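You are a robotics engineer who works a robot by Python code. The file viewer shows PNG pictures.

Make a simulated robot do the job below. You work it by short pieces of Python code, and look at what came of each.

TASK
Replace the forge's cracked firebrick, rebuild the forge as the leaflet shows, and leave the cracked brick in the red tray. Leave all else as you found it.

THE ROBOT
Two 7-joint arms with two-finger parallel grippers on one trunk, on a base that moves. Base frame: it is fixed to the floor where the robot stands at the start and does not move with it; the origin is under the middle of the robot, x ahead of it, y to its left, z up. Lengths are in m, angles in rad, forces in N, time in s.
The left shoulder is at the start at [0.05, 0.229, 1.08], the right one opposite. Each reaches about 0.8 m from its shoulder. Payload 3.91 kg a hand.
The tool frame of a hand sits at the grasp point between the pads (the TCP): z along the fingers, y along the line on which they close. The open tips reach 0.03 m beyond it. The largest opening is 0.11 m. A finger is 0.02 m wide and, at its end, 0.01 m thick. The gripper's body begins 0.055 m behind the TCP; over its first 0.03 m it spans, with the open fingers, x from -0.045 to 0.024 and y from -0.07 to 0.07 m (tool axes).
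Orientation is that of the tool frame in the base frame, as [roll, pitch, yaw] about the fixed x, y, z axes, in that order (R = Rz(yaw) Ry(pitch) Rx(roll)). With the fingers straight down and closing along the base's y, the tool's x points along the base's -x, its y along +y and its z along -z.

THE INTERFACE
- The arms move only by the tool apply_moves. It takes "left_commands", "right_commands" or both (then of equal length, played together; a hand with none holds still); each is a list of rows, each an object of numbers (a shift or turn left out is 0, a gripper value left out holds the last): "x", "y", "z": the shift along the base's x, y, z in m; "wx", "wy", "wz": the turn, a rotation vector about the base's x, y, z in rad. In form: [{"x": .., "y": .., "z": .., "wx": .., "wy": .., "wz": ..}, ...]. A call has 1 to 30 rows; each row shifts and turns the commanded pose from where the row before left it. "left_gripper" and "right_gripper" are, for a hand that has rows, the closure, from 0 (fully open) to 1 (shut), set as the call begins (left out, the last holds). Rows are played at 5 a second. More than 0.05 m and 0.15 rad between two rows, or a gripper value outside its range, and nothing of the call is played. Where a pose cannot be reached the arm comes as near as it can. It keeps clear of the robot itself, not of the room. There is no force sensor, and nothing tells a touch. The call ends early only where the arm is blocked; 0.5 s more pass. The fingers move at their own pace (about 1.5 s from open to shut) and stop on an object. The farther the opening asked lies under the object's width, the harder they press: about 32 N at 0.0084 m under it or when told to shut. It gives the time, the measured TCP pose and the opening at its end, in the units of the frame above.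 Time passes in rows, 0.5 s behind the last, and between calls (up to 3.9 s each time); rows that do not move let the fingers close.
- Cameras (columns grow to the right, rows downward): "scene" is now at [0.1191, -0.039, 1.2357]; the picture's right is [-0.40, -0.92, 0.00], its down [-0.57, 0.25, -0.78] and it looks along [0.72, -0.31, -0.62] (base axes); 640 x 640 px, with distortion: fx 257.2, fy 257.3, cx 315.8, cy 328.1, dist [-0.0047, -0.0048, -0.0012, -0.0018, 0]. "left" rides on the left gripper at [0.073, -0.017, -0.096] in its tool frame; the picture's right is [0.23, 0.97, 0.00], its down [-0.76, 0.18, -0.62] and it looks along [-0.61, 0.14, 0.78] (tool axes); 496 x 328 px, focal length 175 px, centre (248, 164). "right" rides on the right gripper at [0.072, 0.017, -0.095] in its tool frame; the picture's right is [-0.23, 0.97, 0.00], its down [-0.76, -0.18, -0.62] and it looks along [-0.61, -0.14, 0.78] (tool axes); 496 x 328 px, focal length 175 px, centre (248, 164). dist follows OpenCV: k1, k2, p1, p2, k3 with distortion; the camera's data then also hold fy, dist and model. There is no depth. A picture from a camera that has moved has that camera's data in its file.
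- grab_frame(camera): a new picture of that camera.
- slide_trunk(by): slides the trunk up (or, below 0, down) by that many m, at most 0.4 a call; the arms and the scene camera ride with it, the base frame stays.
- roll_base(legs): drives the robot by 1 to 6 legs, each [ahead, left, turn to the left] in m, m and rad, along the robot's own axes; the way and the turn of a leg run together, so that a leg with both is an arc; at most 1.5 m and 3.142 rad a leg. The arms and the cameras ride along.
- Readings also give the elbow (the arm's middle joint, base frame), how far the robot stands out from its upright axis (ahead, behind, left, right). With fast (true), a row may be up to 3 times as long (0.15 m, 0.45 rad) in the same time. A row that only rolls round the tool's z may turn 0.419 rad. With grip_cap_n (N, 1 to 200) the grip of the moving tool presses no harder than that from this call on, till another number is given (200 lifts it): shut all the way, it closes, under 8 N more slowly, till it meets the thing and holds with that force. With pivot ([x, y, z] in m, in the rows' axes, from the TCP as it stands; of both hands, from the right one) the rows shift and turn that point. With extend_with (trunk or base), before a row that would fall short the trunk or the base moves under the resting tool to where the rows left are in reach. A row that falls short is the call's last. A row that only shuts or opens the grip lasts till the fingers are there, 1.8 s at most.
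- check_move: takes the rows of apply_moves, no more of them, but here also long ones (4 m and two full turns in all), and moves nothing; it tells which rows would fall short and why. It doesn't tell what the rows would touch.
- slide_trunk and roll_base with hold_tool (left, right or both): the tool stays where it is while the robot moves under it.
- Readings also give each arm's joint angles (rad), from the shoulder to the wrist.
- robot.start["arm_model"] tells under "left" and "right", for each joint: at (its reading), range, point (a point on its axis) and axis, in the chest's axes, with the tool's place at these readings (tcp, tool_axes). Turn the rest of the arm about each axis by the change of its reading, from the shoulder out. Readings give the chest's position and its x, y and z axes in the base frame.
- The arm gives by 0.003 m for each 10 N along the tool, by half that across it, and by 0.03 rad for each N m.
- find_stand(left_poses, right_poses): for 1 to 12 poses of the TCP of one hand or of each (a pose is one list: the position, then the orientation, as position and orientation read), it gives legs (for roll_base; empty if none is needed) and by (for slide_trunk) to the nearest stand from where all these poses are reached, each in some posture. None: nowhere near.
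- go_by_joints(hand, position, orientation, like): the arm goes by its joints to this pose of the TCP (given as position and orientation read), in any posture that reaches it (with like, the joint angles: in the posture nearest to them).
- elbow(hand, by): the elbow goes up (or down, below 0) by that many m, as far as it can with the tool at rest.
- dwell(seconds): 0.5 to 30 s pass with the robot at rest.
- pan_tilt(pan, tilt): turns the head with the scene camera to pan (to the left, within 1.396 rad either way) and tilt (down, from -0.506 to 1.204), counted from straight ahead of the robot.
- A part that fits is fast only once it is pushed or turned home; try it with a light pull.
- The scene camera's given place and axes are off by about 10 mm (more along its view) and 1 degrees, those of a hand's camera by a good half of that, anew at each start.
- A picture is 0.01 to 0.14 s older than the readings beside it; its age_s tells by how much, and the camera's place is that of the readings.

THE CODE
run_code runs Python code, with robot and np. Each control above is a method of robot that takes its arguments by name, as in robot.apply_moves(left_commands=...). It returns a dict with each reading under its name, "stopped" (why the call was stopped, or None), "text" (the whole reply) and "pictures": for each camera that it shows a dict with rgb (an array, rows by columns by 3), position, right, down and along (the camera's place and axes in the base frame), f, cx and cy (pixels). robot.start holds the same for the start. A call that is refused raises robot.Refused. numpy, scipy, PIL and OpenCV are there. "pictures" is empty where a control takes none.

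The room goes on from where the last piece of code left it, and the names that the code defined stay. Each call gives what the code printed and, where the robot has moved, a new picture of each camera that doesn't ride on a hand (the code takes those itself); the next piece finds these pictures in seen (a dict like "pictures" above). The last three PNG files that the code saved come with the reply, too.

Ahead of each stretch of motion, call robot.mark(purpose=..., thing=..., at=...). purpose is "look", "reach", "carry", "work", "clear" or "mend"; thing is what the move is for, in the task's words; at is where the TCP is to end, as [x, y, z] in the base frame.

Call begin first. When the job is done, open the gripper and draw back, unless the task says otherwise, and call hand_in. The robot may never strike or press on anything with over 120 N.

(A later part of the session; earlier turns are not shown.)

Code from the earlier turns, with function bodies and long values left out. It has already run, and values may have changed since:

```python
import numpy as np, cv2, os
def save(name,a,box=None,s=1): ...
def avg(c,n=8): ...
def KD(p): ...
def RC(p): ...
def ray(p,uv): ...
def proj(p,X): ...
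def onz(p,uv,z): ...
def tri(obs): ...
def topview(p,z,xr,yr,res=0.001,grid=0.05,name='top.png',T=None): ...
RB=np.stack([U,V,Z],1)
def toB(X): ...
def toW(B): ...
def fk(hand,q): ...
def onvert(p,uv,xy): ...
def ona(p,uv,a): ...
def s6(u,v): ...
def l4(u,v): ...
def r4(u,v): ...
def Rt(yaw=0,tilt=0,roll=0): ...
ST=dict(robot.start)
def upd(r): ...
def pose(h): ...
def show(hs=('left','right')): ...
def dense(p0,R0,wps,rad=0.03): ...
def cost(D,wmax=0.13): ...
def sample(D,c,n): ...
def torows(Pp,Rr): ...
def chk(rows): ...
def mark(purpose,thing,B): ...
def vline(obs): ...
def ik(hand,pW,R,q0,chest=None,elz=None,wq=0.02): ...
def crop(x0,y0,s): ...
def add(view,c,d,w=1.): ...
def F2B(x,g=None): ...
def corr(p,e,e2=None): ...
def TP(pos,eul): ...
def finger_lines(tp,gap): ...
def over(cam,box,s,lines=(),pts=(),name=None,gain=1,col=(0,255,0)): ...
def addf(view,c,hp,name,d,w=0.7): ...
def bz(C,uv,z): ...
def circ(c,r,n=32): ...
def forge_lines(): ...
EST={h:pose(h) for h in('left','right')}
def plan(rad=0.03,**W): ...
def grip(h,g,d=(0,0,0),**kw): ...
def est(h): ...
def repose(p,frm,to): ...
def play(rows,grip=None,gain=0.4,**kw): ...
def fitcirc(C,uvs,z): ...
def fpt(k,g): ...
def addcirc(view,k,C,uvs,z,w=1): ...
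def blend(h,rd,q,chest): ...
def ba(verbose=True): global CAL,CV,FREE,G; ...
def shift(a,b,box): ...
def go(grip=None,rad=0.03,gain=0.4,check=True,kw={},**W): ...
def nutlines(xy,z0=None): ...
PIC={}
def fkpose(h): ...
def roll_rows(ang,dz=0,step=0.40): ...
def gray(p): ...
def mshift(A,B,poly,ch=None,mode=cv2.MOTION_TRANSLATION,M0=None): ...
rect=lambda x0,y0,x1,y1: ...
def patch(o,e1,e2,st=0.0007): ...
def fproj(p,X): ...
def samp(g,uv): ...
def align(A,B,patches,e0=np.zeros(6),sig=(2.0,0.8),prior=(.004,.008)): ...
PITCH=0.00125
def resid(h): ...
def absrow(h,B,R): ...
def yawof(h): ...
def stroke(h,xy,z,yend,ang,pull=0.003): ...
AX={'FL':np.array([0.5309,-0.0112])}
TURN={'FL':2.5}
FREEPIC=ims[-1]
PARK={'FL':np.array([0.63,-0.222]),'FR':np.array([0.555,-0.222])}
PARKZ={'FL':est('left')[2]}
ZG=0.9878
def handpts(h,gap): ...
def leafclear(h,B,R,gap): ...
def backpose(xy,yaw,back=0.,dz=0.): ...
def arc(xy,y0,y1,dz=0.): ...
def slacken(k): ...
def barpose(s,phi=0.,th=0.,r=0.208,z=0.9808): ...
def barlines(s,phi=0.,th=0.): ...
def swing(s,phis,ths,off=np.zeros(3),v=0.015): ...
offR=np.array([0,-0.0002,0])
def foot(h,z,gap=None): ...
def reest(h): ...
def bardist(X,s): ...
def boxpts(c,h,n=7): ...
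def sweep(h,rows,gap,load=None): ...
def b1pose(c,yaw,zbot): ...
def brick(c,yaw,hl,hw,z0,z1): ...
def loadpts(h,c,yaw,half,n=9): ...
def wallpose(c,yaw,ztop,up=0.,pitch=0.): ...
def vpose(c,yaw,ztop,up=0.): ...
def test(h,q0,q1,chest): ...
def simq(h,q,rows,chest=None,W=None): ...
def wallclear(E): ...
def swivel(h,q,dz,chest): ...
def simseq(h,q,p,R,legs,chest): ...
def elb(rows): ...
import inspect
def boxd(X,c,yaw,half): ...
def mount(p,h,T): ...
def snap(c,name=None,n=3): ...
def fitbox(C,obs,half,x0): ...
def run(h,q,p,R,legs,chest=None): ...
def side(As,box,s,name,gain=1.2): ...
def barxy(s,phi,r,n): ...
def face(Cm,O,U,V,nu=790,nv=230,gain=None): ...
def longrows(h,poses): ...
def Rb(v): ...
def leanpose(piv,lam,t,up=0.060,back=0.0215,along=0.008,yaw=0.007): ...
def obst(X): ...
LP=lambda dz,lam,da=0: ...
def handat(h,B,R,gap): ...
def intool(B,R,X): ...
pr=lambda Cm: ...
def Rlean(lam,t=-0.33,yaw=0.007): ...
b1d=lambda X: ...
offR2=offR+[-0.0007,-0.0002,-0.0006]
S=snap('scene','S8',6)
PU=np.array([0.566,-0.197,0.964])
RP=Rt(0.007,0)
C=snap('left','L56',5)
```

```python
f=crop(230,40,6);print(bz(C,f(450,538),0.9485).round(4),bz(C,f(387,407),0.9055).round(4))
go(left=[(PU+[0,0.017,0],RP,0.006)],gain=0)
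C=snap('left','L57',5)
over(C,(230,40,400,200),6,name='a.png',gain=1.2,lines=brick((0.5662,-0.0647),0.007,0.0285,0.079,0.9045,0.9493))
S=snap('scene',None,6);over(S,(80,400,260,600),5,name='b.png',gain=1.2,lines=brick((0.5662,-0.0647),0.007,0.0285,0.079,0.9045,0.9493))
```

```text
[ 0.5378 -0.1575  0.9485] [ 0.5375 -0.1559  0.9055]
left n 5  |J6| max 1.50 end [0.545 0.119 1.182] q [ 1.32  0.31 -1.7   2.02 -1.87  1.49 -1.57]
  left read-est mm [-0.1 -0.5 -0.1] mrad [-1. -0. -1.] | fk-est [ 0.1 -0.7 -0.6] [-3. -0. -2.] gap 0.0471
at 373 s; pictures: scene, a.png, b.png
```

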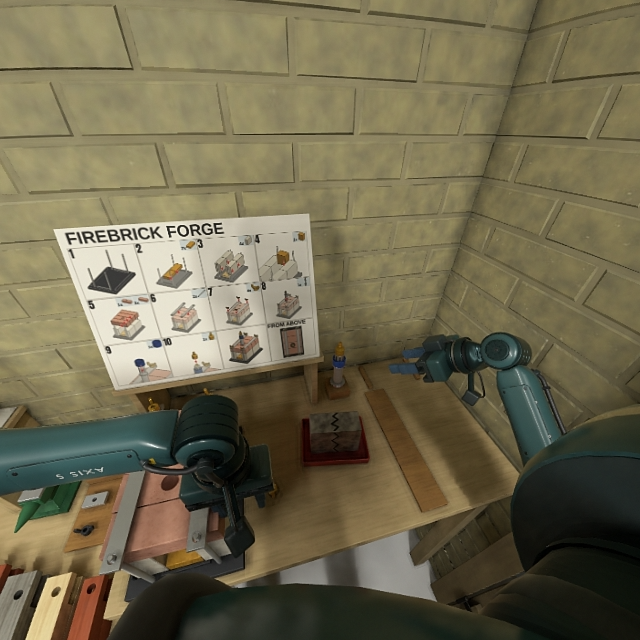

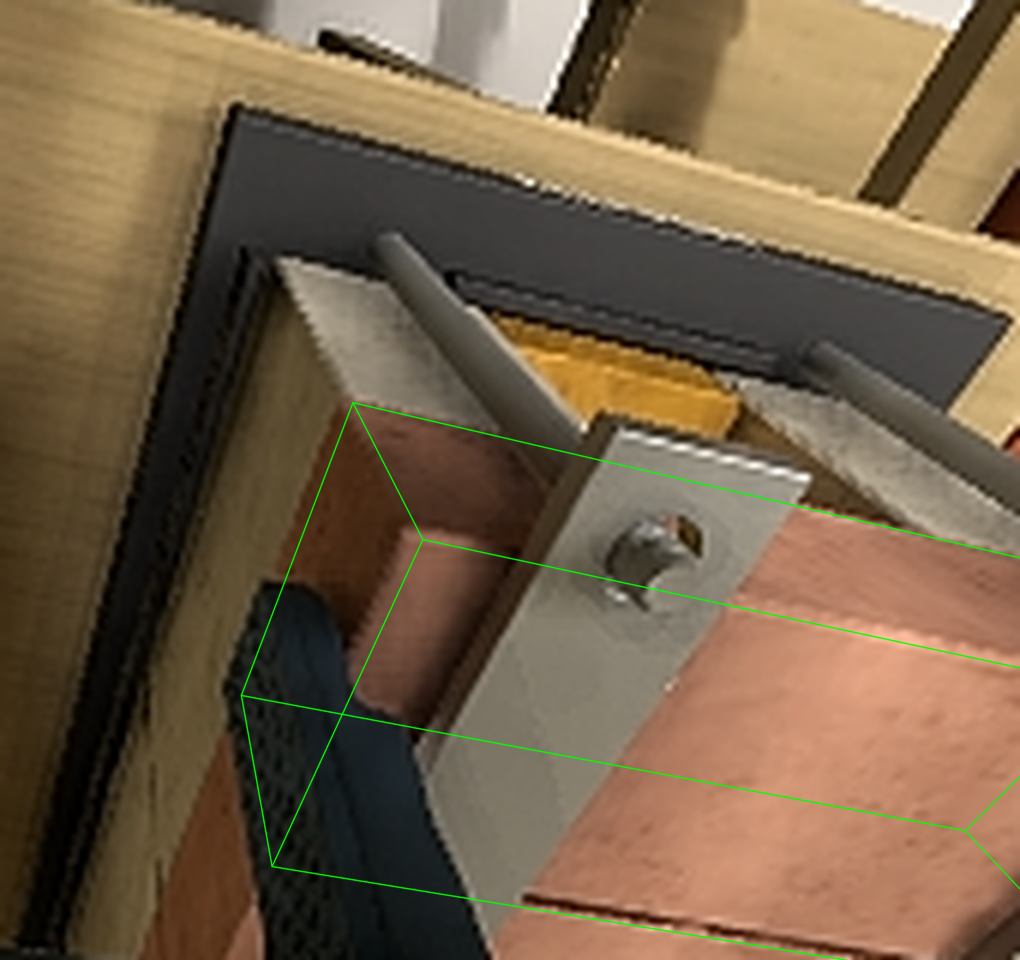

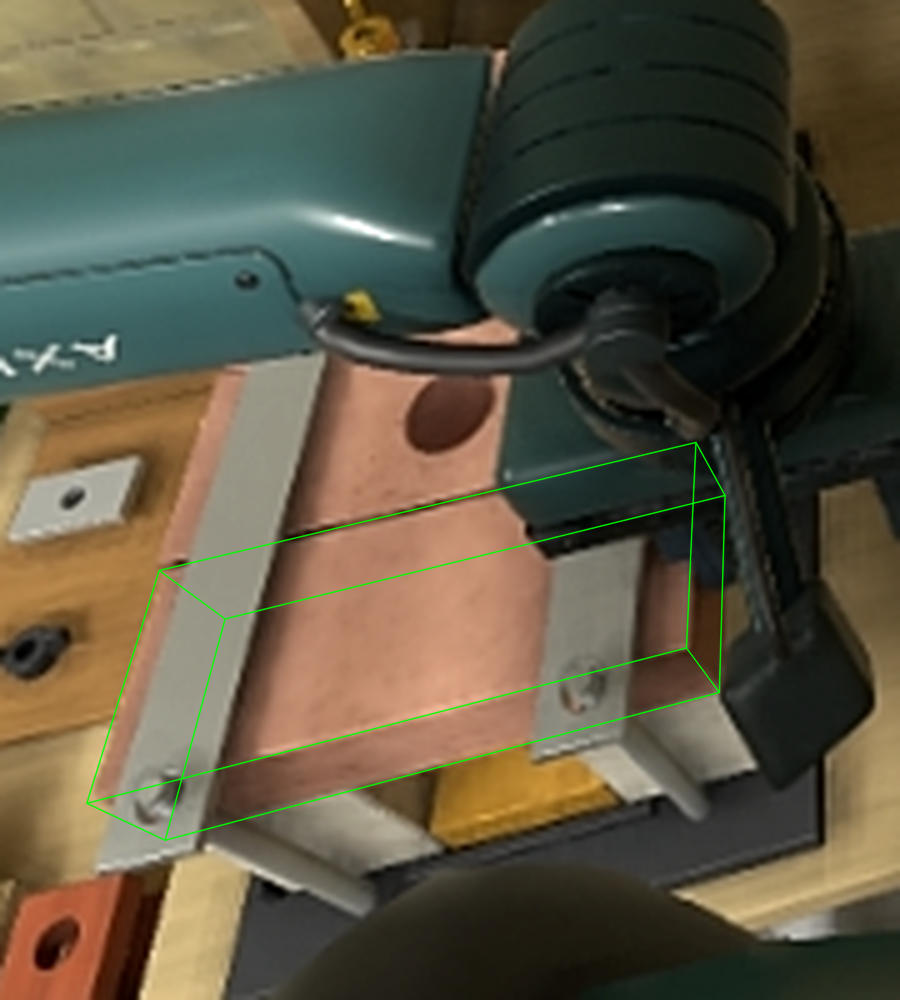

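```python
go(left=[(PU+[0,0.0188,0],RP,0.004)],gain=0)
C=snap('left','L58',4);over(C,(230,40,400,200),6,name='b.png',gain=1.2,lines=brick((0.5662,-0.0647),0.007,0.0285,0.079,0.9045,0.9493))
NP=np.array([*PARK['FL'],0.8318]);RN=Rt(np.pi/2,0)
pth=[(PU+[0.005,-0.01,0.005],Rt(0.1,0),0.02),(np.array([0.60,-0.225,0.965]),Rt(0.9,0)),(np.array([0.63,-0.224,0.92]),RN),(NP+[0,0,0.025],RN,0.03)]
rows=plan(left=pth,rad=0.02);X=sweep('left',rows['left'],0.048);n=len(X)//len(rows['left']);print(obst(X[2*n:]),boxd(X[2*n:],np.array([0.652,-0.0645,0.88]),0.007,[0.115,0.081,0.07]))
mark('reach','front left wing nut',NP)
go(left=pth,rad=0.02,gain=0.5,grip=dict(left=0.048))
C=snap('left','L59',6)
over(C,(195,75,305,165),9,name='a.png',gain=1.8,lines=[circ([*PARK['FL'],0.811],0.0087),circ([*PARK['FL'],0.811],0.004)]+foot('left',0.811))
```

```text
left n 2  |J6| max 1.49 end [0.545 0.12  1.182] q [ 1.32  0.32 -1.7   2.03 -1.87  1.49 -1.57]
  left read-est mm [0.  0.8 1.3] mrad [-1. -0. -1.] | fk-est [-0.3 -0.4 -0.5] [-3.  0. -2.] gap 0.0472
{'burner': 0.1907, 'cracked': 0.0427, 'barR': 0.0306, 'barL': 0.1268, 'leaf': 0.1034, 'rodFR': 0.0454, 'rodFL': 0.134, 'roof': 0.0339, 'wallR': 0.0337, 'wallL': 0.137, 'b2': 0.0598, 'zmin': 0.8268} 0.020552706408727694
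left n 17  |J6| max 1.57 end [0.532 0.057 1.101] q [ 1.04  0.12 -1.65  1.53 -2.1   1.42 -0.28]
  left read-est mm [ 0.5  0.3 -0.6] mrad [ 3.  3. -4.] | fk-est [ 0.7  0.7 -0.6] [ 5.  1. -3.] gap 0.0474
at 378 s; pictures: scene, b.png, a.png
```

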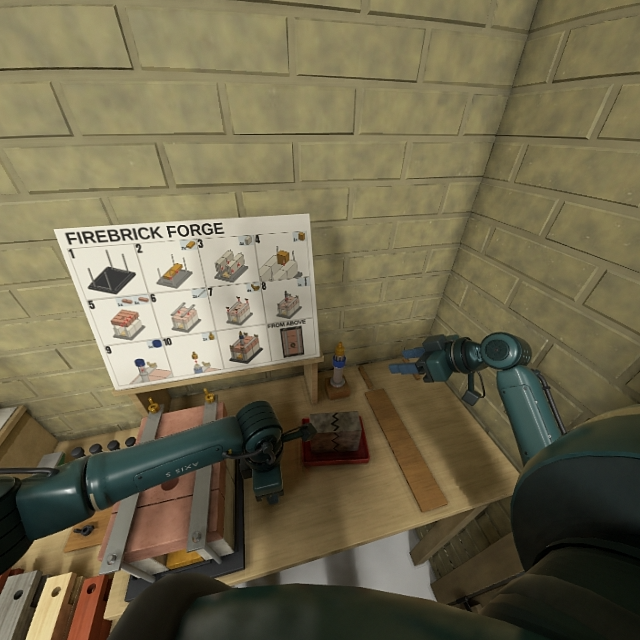

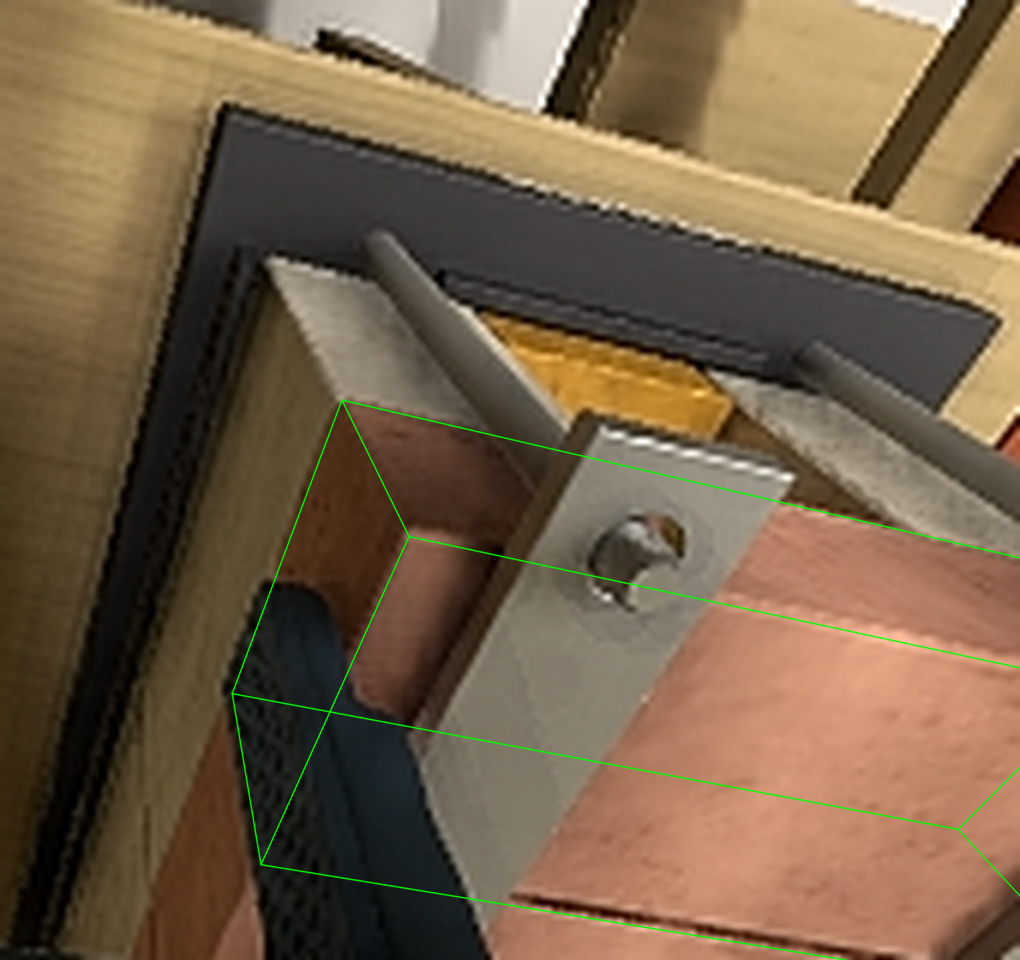

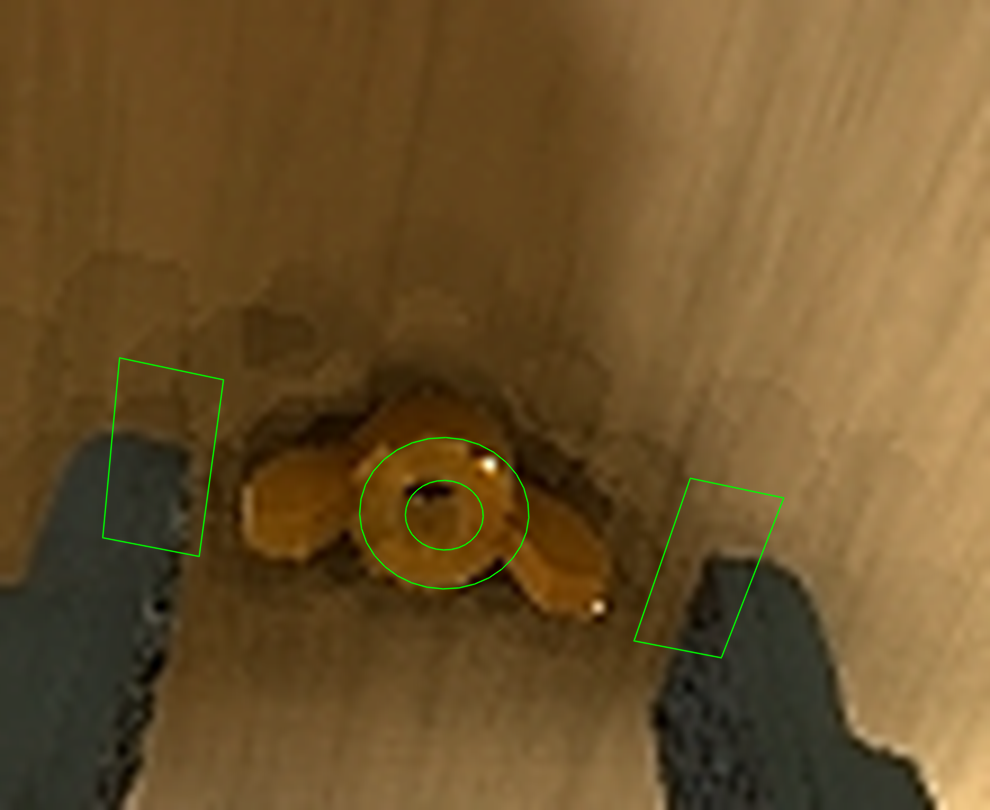

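```python
NP=np.array([0.6308,-0.222,0.8322])
go(left=[(NP,RN,0.012)],gain=0.3)
C=snap('left','L60',6)
print(FREEPIC.keys())
FP=FREEPIC if 'rgb' in FREEPIC else list(FREEPIC.values())[0]
side([C,PIC['FLpark'],FP],(210,110,290,180),6.5,'a.png',gain=1.6)
red=lambda p:(p['rgb'][...,0].astype(np.float32)-1.5*p['rgb'][...,2].astype(np.float32))
M,cc=mshift(PIC['FLpark'],C,rect(219,128,267,163),ch=red);print(M[:,2],cc,resid('left'))
```

```text
left n 4  |J6| max 1.41 end [0.529 0.051 1.094] q [ 1.02  0.11 -1.69  1.46 -2.11  1.36 -0.3 ]
  left read-est mm [-0.3  0.5  1.4] mrad [4. 2. 5.] | fk-est [-0.1  0.7 -0.2] [4. 3. 6.] gap 0.0474
dict_keys(['position', 'right', 'down', 'along', 'f', 'cx', 'cy', 'age_s', 'rgb'])
[ 0.3751 -0.1982] 0.9721191705375765 [-0.0001  0.0004  0.0004]
at 379 s; pictures: scene, a.png
```

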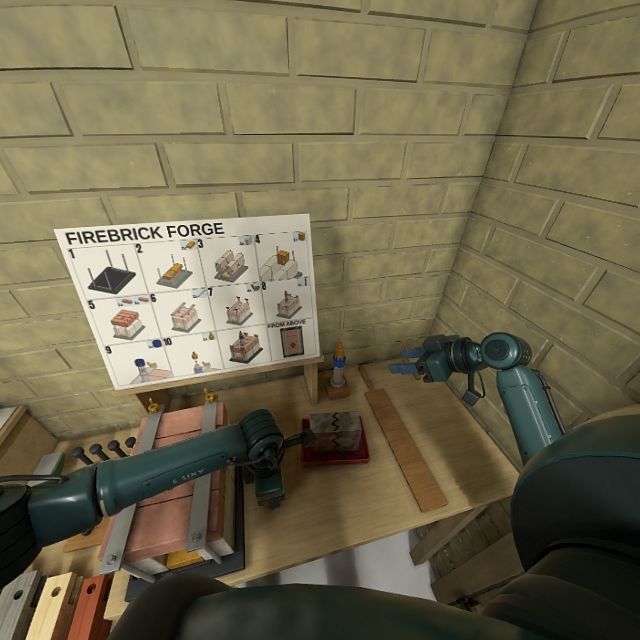

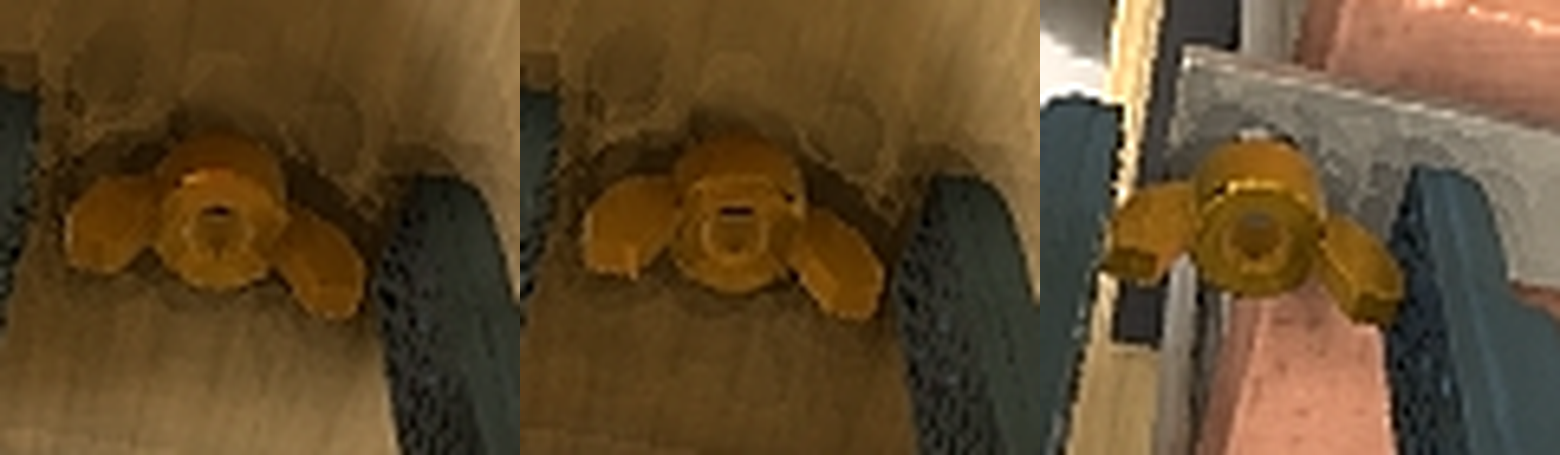

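```python
grip('left',0,d=(0,-0.0005,-0.0006),gain=0.2)
C=snap('left','L61',5);PIC['FLheld']=C
M,cc=mshift(FP,C,rect(221,131,264,160),ch=red);print('in hand vs free',M[:,2],cc)
print('FREEPIC cam',toB(FP['position']),np.round(RB.T@np.array(FP['along']),3))
e=est('left');YT=3*np.pi/2
pth=[(e+[0,0,0.03],RN,0.025),(np.array([0.628,-0.226,0.97]),Rt(1.9,0)),(np.array([0.61,-0.19,1.03]),Rt(2.6,0)),(np.array([0.56,-0.07,1.035]),Rt(3.7,0)),(np.array([*AX['FL'],1.02]),Rt(4.55,0)),(np.array([*AX['FL'],1.003]),Rt(YT,0),0.012)]
rows=plan(left=pth,rad=0.025);X=sweep('left',rows['left'],0.037);print(obst(X),boxd(X,np.array([0.652,-0.0645,0.88]),0.007,[0.115,0.081,0.07]))
mark('carry','front left wing nut',[*AX['FL'],0.994])
go(left=pth,rad=0.025,gain=0.6)
C=snap('left','L62',6)
side([C,FP],(195,85,305,180),7,'a.png',gain=1.3);print(est('left'),resid('left'),ST['left_joint angles'])
```

```text
left read-est mm [0.5 0.8 0.4] mrad [3. 1. 3.] | fk-est [ 0.1 -0.4  0.5] [3. 2. 4.] gap 0.0364
in hand vs free [-0.1991 -0.058 ] 0.8881122719015145
FREEPIC cam [0.5161 0.0662 1.0972] [ 0.146 -0.608 -0.781]
{'burner': 0.1795, 'cracked': 0.0229, 'barR': 0.0438, 'barL': 0.017, 'leaf': 0.098, 'rodFR': 0.0496, 'rodFL': 0.0166, 'roof': 0.0329, 'wallR': 0.0335, 'wallL': 0.068, 'b2': 0.0593, 'zmin': 0.8038} 0.0229999999999983
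left n 28  |J6| max 1.79 end [0.4   0.257 1.154] q [ 0.99  0.93 -1.21  2.37 -1.9   1.72  2.75]
  left read-est mm [-0.9 -1.2  0.7] mrad [5. 3. 4.] | fk-est [-1.  -0.1  0.2] [6. 2. 5.] gap 0.0364
[ 0.5303 -0.0115  1.0032] [-0.0004 -0.0002  0.0002] [1.087, 0.944, -1.316, 2.37, -1.868, 1.674, 2.779]
at 385 s; pictures: scene, a.png
```

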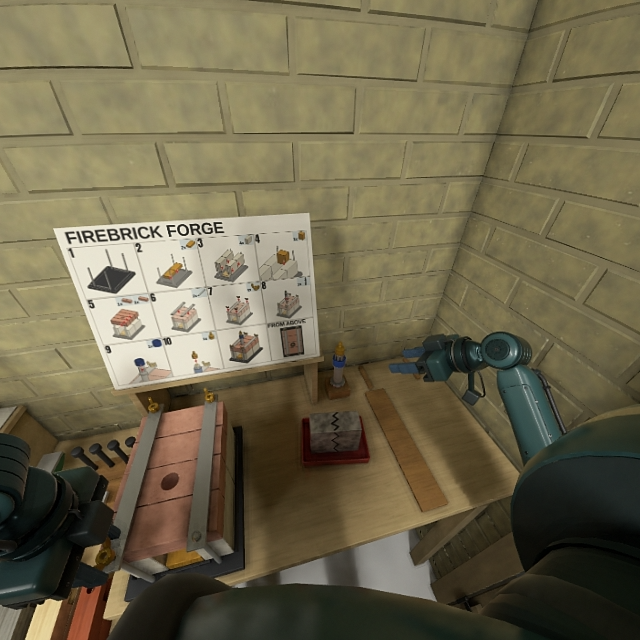

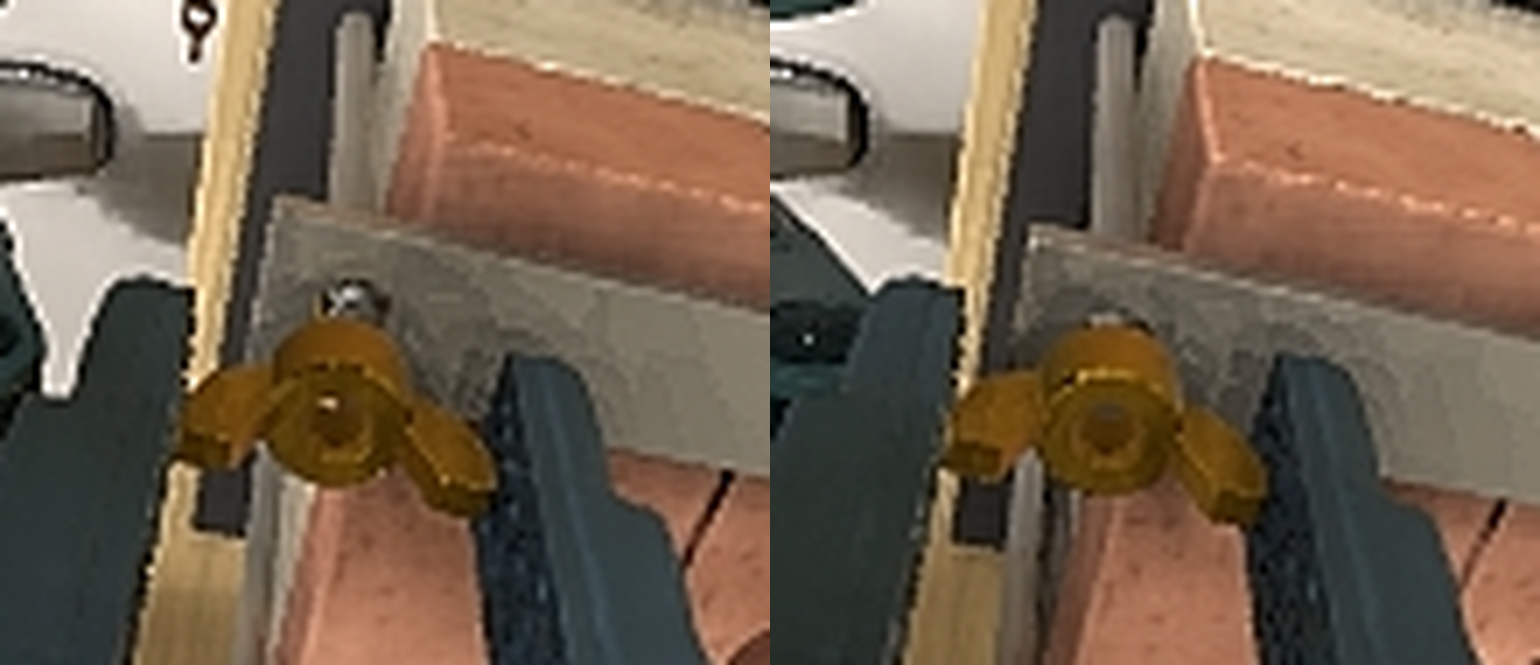

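```python
XY=np.array([0.5311,-0.0118])
go(left=[(np.array([*XY,1.0]),Rt(YT,0),0.003),(np.array([*XY,0.9925]),Rt(YT,0),0.003)],gain=0,rad=0.0005)
print(resid('left'))
C=snap('left','L63',6)
side([C,FP],(195,85,305,180),7,'a.png',gain=1.3)
```

```text
left n 6  |J6| max 1.67 end [0.403 0.26  1.166] q [ 1.07  0.94 -1.33  2.36 -1.9   1.65  2.77]
  left read-est mm [0.5 1.2 0.9] mrad [8. 1. 0.] | fk-est [0.5 1.  1.9] [7. 2. 2.] gap 0.0364
[0.0005 0.0011 0.0015]
at 387 s; pictures: scene, a.png
```

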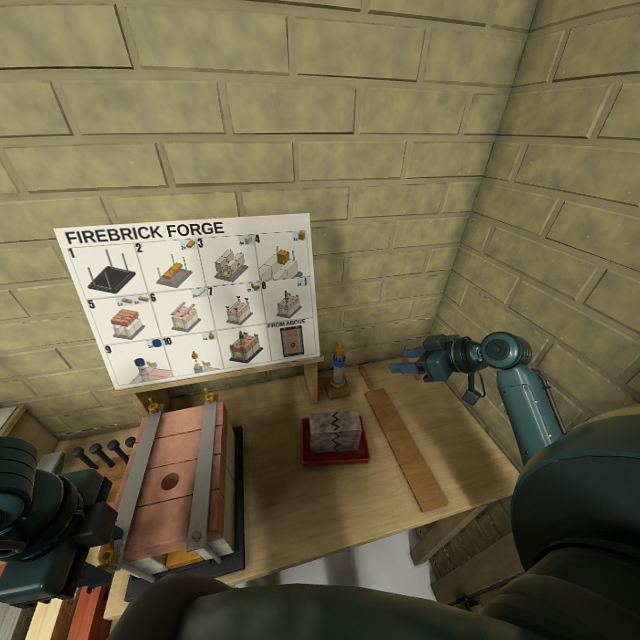

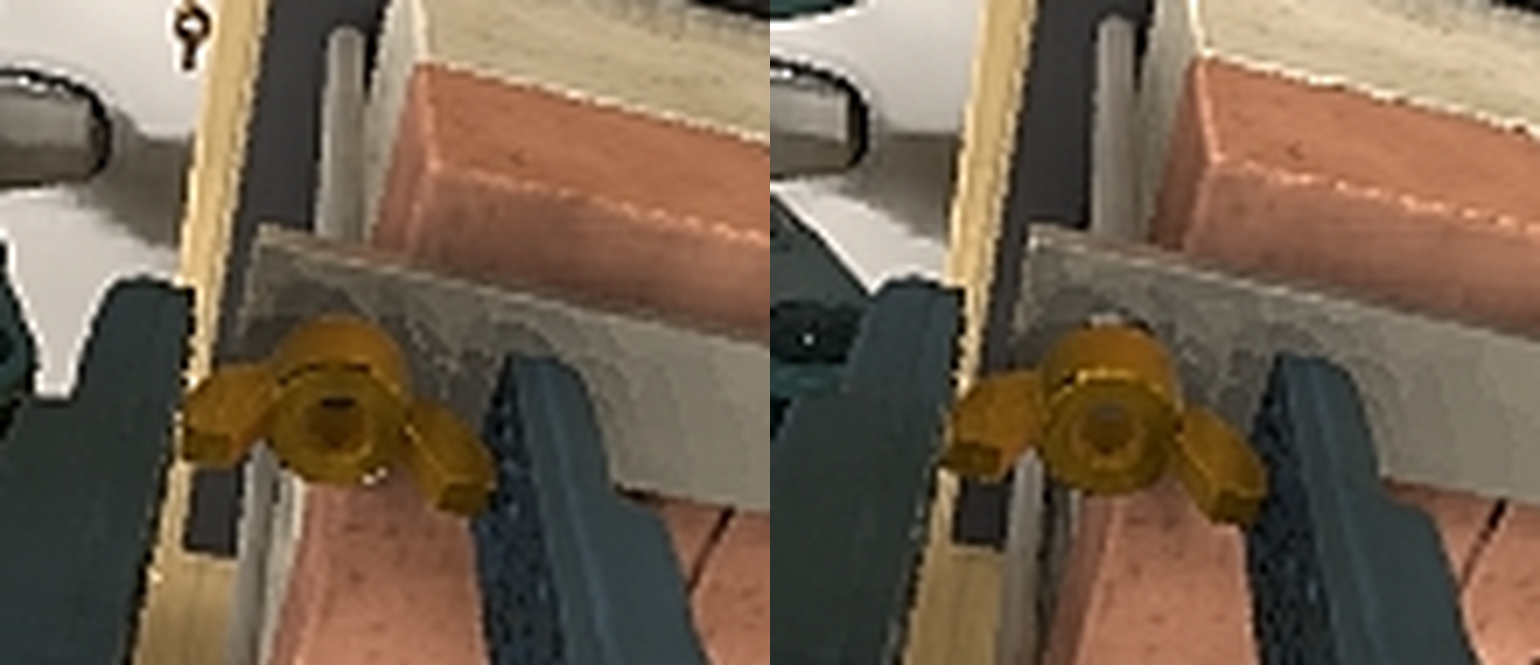

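```python
XY=np.array([0.5312,-0.0111]);Y0=-0.86
mark('work','front left wing nut',[*XY,ZG])
ang=YT-Y0
rows=[absrow('left',[*XY,0.9922],Rt(YT))]+roll_rows(-ang,-PITCH*ang/2/np.pi,0.35)
print(chk({'left':[{**dict(x=0,y=0,z=0,wx=0,wy=0,wz=0),**r} for r in rows]}))
play({'left':rows},gain=0);r0=resid('left');z0=est('left')[2];print('after turn',r0,z0+r0[2],ST['left_joint angles'])
play({'left':[dict(z=0.0045)]},gain=0);r1=resid('left');print('pull',r1,est('left')[2]+r1[2])
C=snap('left','L64',4);over(C,(195,85,305,180),7,name='a.png',gain=1.3)
```

```text
every row is in reach
  left read-est mm [0.1 0.1 2.8] mrad [-5.  0. -1.] | fk-est [-0.5  0.5  2.3] [-3.  0. -0.] gap 0.0364
after turn [-0.0002  0.0003  0.0025] 0.993602533666723 [1.442, 0.96, -1.735, 2.36, -1.815, 1.433, -2.751]
  left read-est mm [ 0.2  0.1 -1.7] mrad [-5.  1. -1.] | fk-est [-0.4  0.1 -1.2] [-4. -1. -1.] gap 0.0364
pull [-0.0001  0.0001 -0.0014] 0.9941707334500582
at 391 s; pictures: scene, a.png
```

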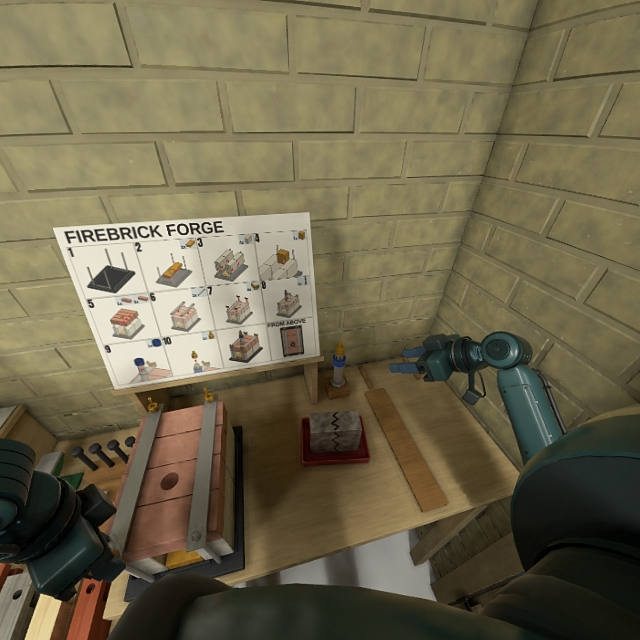

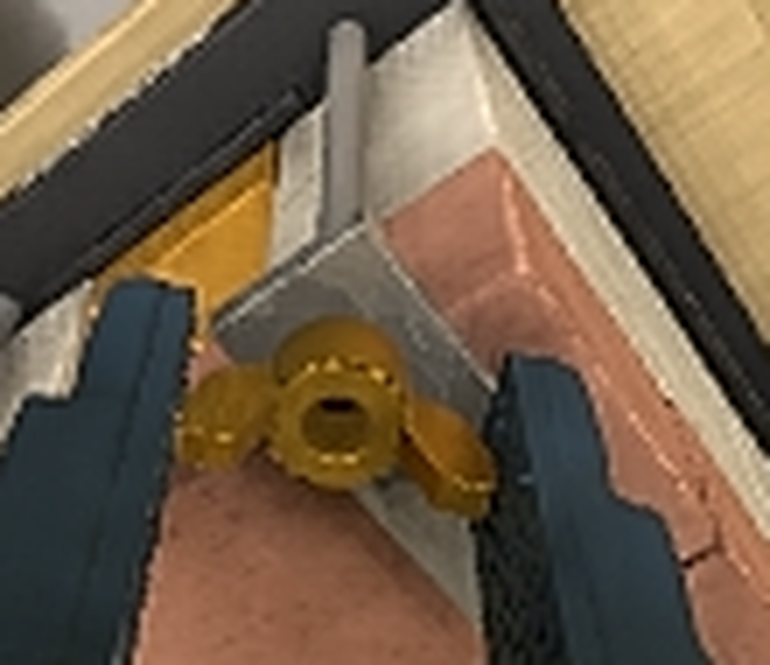

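```python
def down(xy,phase,ycur,back,turn,h='left',step=0.4):
    "open at yaw ycur, roll back, shut at the nut's height, turn clockwise"
    z=ZG+max(phase,0)*PITCH
    play({h:[absrow(h,[*xy,z],Rt(ycur))]},grip={h:0.048},gain=0)
    play({h:roll_rows(back)},gain=0.3)
    play({h:[absrow(h,[*xy,z],Rt(ycur+back))]},grip={h:0},gain=0)
    r0=resid(h);g0=ST[h+'_finger_gap']
    r=play({h:roll_rows(-turn,-PITCH*turn/2/np.pi,step)},gain=0)
    print('phase %.2f -> %.2f gap %.4f -> %.4f dz resid %.4f'%(phase,phase-turn/2/np.pi,g0,ST[h+'_finger_gap'],resid(h)[2]-r0[2]),r['stopped'])
    return phase-turn/2/np.pi,ycur+back-turn,r
ph=4.75-ang/2/np.pi;yc=Y0;ims=[]
for i in range(2):
    ph,yc,r=down(XY,ph,yc,YT,YT)
    ims.append(snap('left',None,3))
    if r['stopped']: break
side(ims,(200,95,300,180),7,'a.png',gain=1.3)
```

```text
left read-est mm [-0.4  2.   0.4] mrad [-5.  0. -1.] | fk-est [0.  0.5 0.4] [-4. -0.  2.] gap 0.0473
  left read-est mm [ 0.8 -0.1  0.1] mrad [-5. -3. -3.] | fk-est [ 0.2 -0.2  0.3] [-5. -2. -1.] gap 0.0473
  left read-est mm [0.7 0.2 0.1] mrad [ 2. -3. -1.] | fk-est [-0.1  0.3  0.1] [ 3. -0. -1.] gap 0.0169
  left read-est mm [0.3 1.4 0.2] mrad [0. 3. 1.] | fk-est [ 0.1  0.2 -0.1] [ 1.  3. -2.] gap 0.0168
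phase 3.86 -> 3.11 gap 0.0169 -> 0.0168 dz resid -0.0001 None
  left read-est mm [0.2 1.4 0.2] mrad [ 2.  4. -1.] | fk-est [-0.4  0.1 -0.6] [ 1.  3. -3.] gap 0.048
  left read-est mm [ 0.3  1.7 -0.2] mrad [ 1.  3. -2.] | fk-est [0.4 0.3 0.2] [-2.  1. -3.] gap 0.048
  left read-est mm [ 0.5  1.5 -0.1] mrad [-0.  1. -1.] | fk-est [0.4 0.3 0.2] [-2.  1.  0.] gap 0.0366
  left read-est mm [0.4 0.4 1. ] mrad [-2. -2. -1.] | fk-est [-0.2  0.4 -1.1] [-1. -0.  1.] gap 0.0366
phase 3.11 -> 2.36 gap 0.0366 -> 0.0366 dz resid -0.0003 None
at 406 s; pictures: scene, a.png
```

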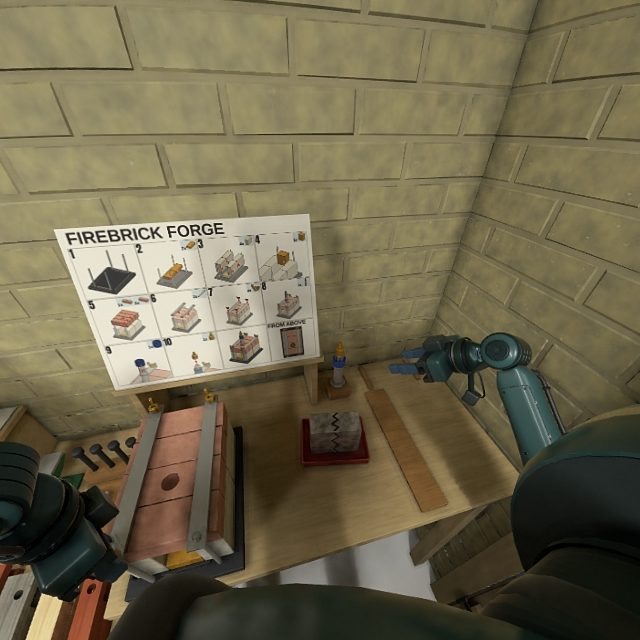

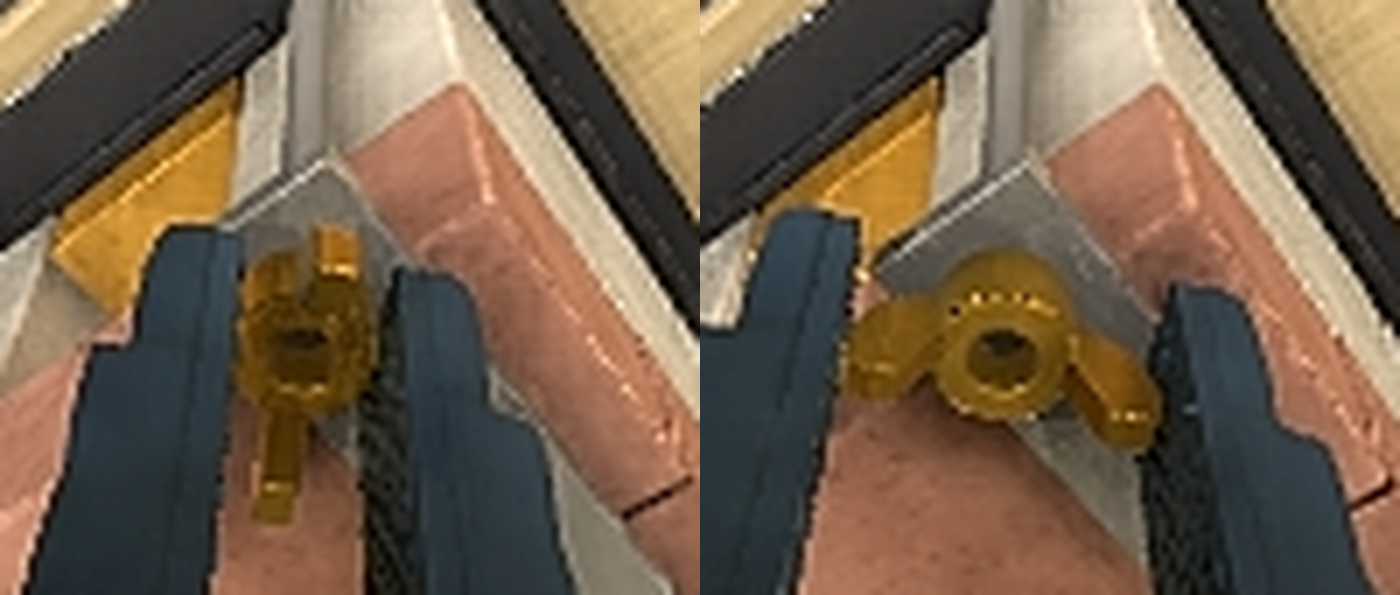

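```python
ims=[]
for i in range(2):
    ph,yc,r=down(XY,ph,yc,YT,YT)
    ims.append(snap('left',None,3))
    if r['stopped']: break
side(ims,(200,95,300,180),7,'a.png',gain=1.3)
side([PIC['FL0'],PIC['FR0']],(200,95,300,180),7,'b.png',gain=1.3)
```

```text
left read-est mm [0.3 0.4 1. ] mrad [-0. -1. -2.] | fk-est [-0.2  0.4 -1.1] [-1. -0. -1.] gap 0.0477
  left read-est mm [-0.7  0.2 -0.8] mrad [ 0.  0. -1.] | fk-est [-0.1  0.3 -0.8] [ 1.  2. -1.] gap 0.0477
  left read-est mm [-0.6  0.3 -0.8] mrad [-0. -0.  4.] | fk-est [ 0.  -0.1 -0.8] [-1.  1.  3.] gap 0.017
  left read-est mm [ 1.   0.  -0.5] mrad [ 1.  0. -2.] | fk-est [-0.2  0.1 -1.4] [-2.  2.  0.] gap 0.0169
phase 2.36 -> 1.61 gap 0.0170 -> 0.0169 dz resid -0.0003 None
  left read-est mm [ 1.   0.  -0.5] mrad [ 1.  0. -2.] | fk-est [-0.2  0.1 -1.4] [-2.  2. -1.] gap 0.0478
  left read-est mm [ 1.   0.2 -0. ] mrad [1. 2. 3.] | fk-est [0.2 0.3 0.3] [2. 1. 3.] gap 0.0478
  left read-est mm [ 1.1 -0.1 -0.2] mrad [2. 0. 0.] | fk-est [0.2 0.3 0. ] [ 2.  0. -1.] gap 0.0367
  left read-est mm [ 0.4 -0.4  0. ] mrad [-0.  0. -9.] | fk-est [-0.2 -0.1 -1.1] [-0.  3. -7.] gap 0.0367
phase 1.61 -> 0.86 gap 0.0367 -> 0.0367 dz resid -0.0006 None
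at 420 s; pictures: scene, a.png, b.png
```

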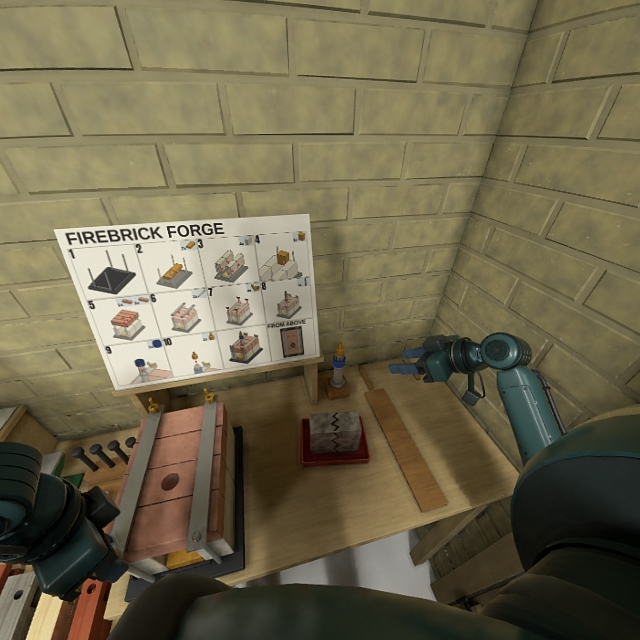

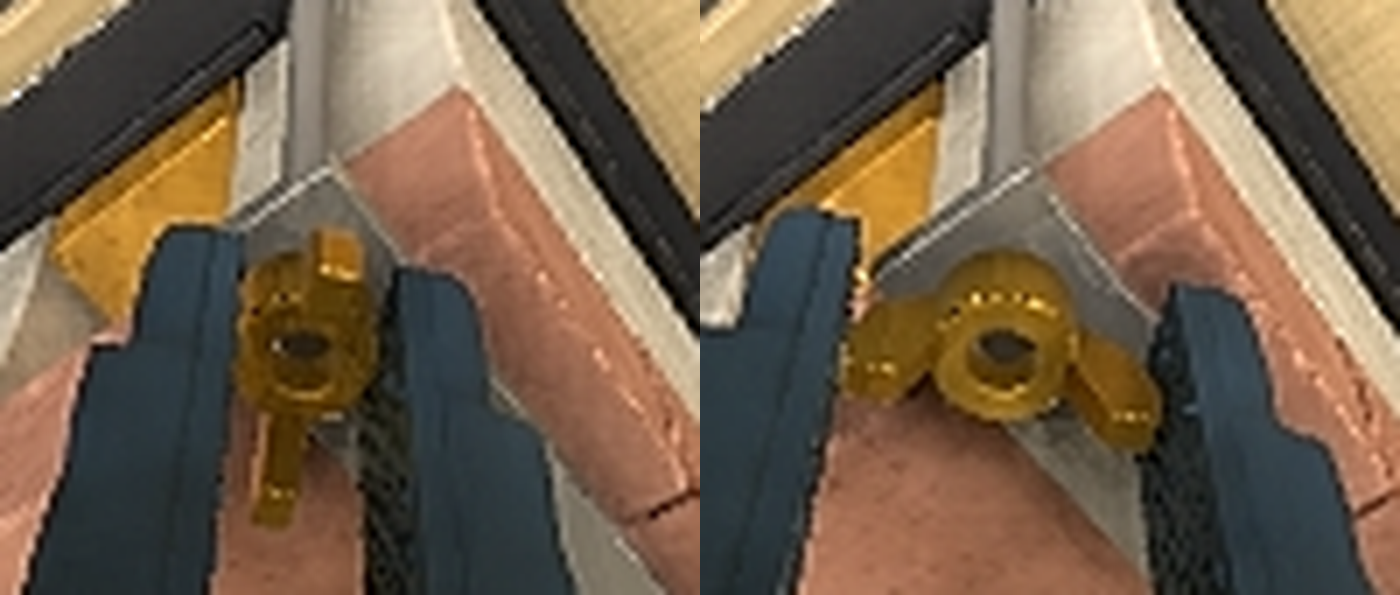

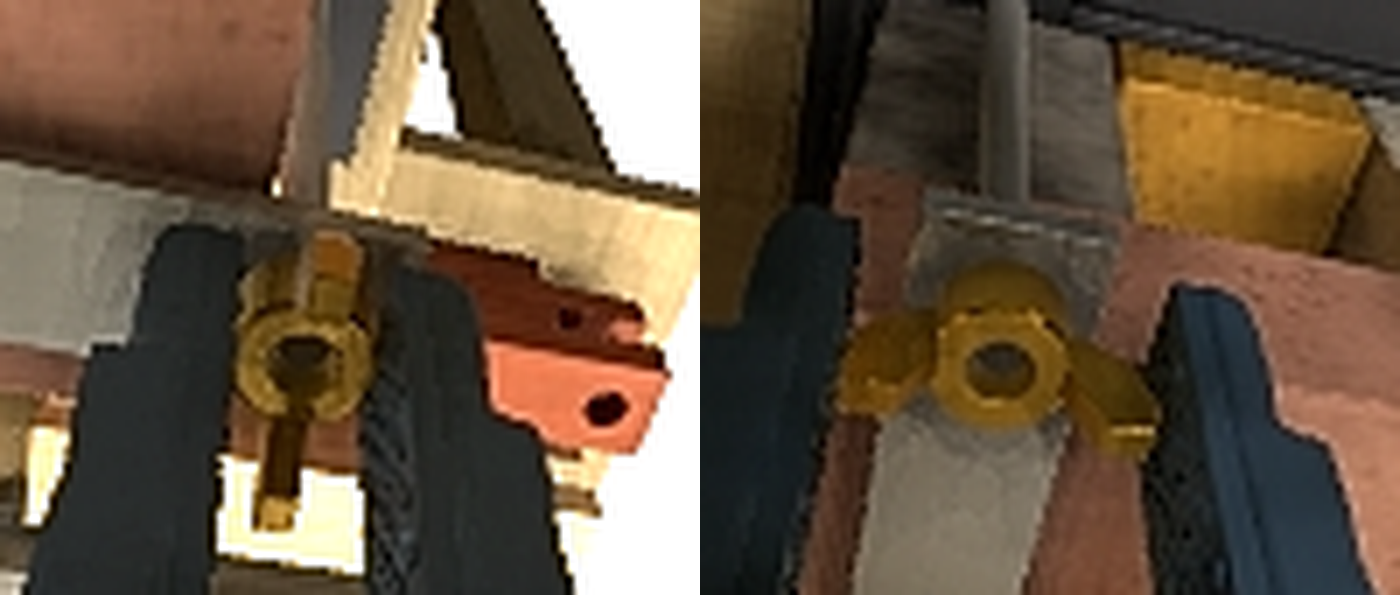

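```python
def wingx(C):
    hsv=cv2.cvtColor(C['rgb'],cv2.COLOR_RGB2HSV).astype(float)[158:172,226:256]
    m=(hsv[...,0]>14)&(hsv[...,0]<35)&(hsv[...,1]>170)
    ys,xs=np.nonzero(m);return (round(xs.mean()+226,2) if len(xs) else None),len(xs)
def rotres(h): return round(float(((0.5*(pose(h)[1]*EST[h][1].inv()).as_rotvec()+0.5*(fkpose(h)[1]*EST[h][1].inv()).as_rotvec()))[2]),4)
ph,yc,r=down(XY,ph,yc,YT,1.9)
ims=[snap('left',None,2)];w0=wingx(ims[0]);print(ph,w0,rotres('left'))
for a_ in (1.0,1.0,0.85):
    if w0[0] is None or abs(w0[0]-239.7)>2.0: break
    r=play({'left':roll_rows(-a_,-PITCH*a_/2/np.pi,0.3)},gain=0);ph-=a_/2/np.pi;yc-=a_
    ims.append(snap('left',None,2));w0=wingx(ims[-1]);print(round(ph,3),w0,rotres('left'))
side(ims,(215,110,275,180),6,'a.png',gain=1.3)
```

```text
left read-est mm [0.1 0.8 0.2] mrad [-0.  2. -2.] | fk-est [-0.2 -0.  -1.9] [ 0.  2. -3.] gap 0.0473
  left read-est mm [ 0.  -0.  -0.8] mrad [-2. -5.  2.] | fk-est [-0.3  0.3 -0.3] [-2. -3.  0.] gap 0.0473
  left read-est mm [ 0.   0.1 -0.8] mrad [1. 3. 0.] | fk-est [ 0.1  0.3 -0.1] [-0.  2.  2.] gap 0.0166
  left read-est mm [ 0.   0.1 -0.8] mrad [ 3. -3.  8.] | fk-est [ 0.3 -0.   0.5] [ 2. -3.  8.] gap 0.0163
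phase 0.86 -> 0.56 gap 0.0166 -> 0.0163 dz resid 0.0004 None
0.5607323570663688 (np.float64(244.23), 91) 0.0081
at 426 s; pictures: scene, a.png
```

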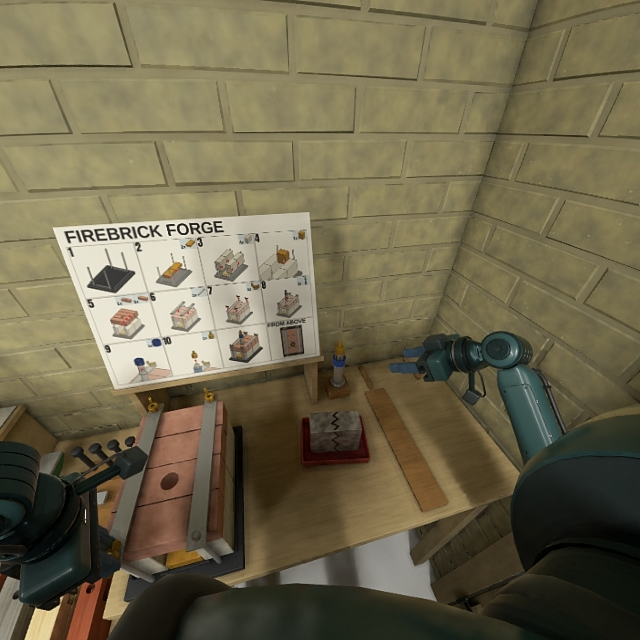

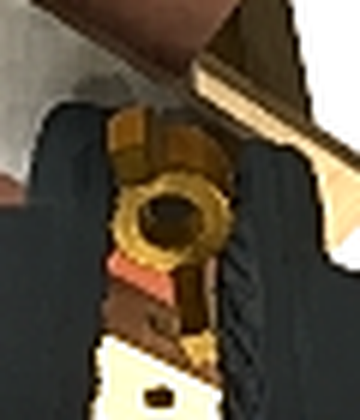

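```python
C0=snap('left','L65',5)
r=play({'left':roll_rows(-0.2,0,0.1)},gain=0);yc-=0.2;print(rotres('left'))
C1_=snap('left','L66',5)
side([C0,C1_],(215,110,275,180),11,'a.png',gain=1.5)
```

```text
left read-est mm [ 0.   0.1 -0.8] mrad [ 1. -2. 18.] | fk-est [0.4 0.7 0.1] [ 3. -2. 21.] gap 0.0165
0.0197
at 426 s; pictures: scene, a.png
```

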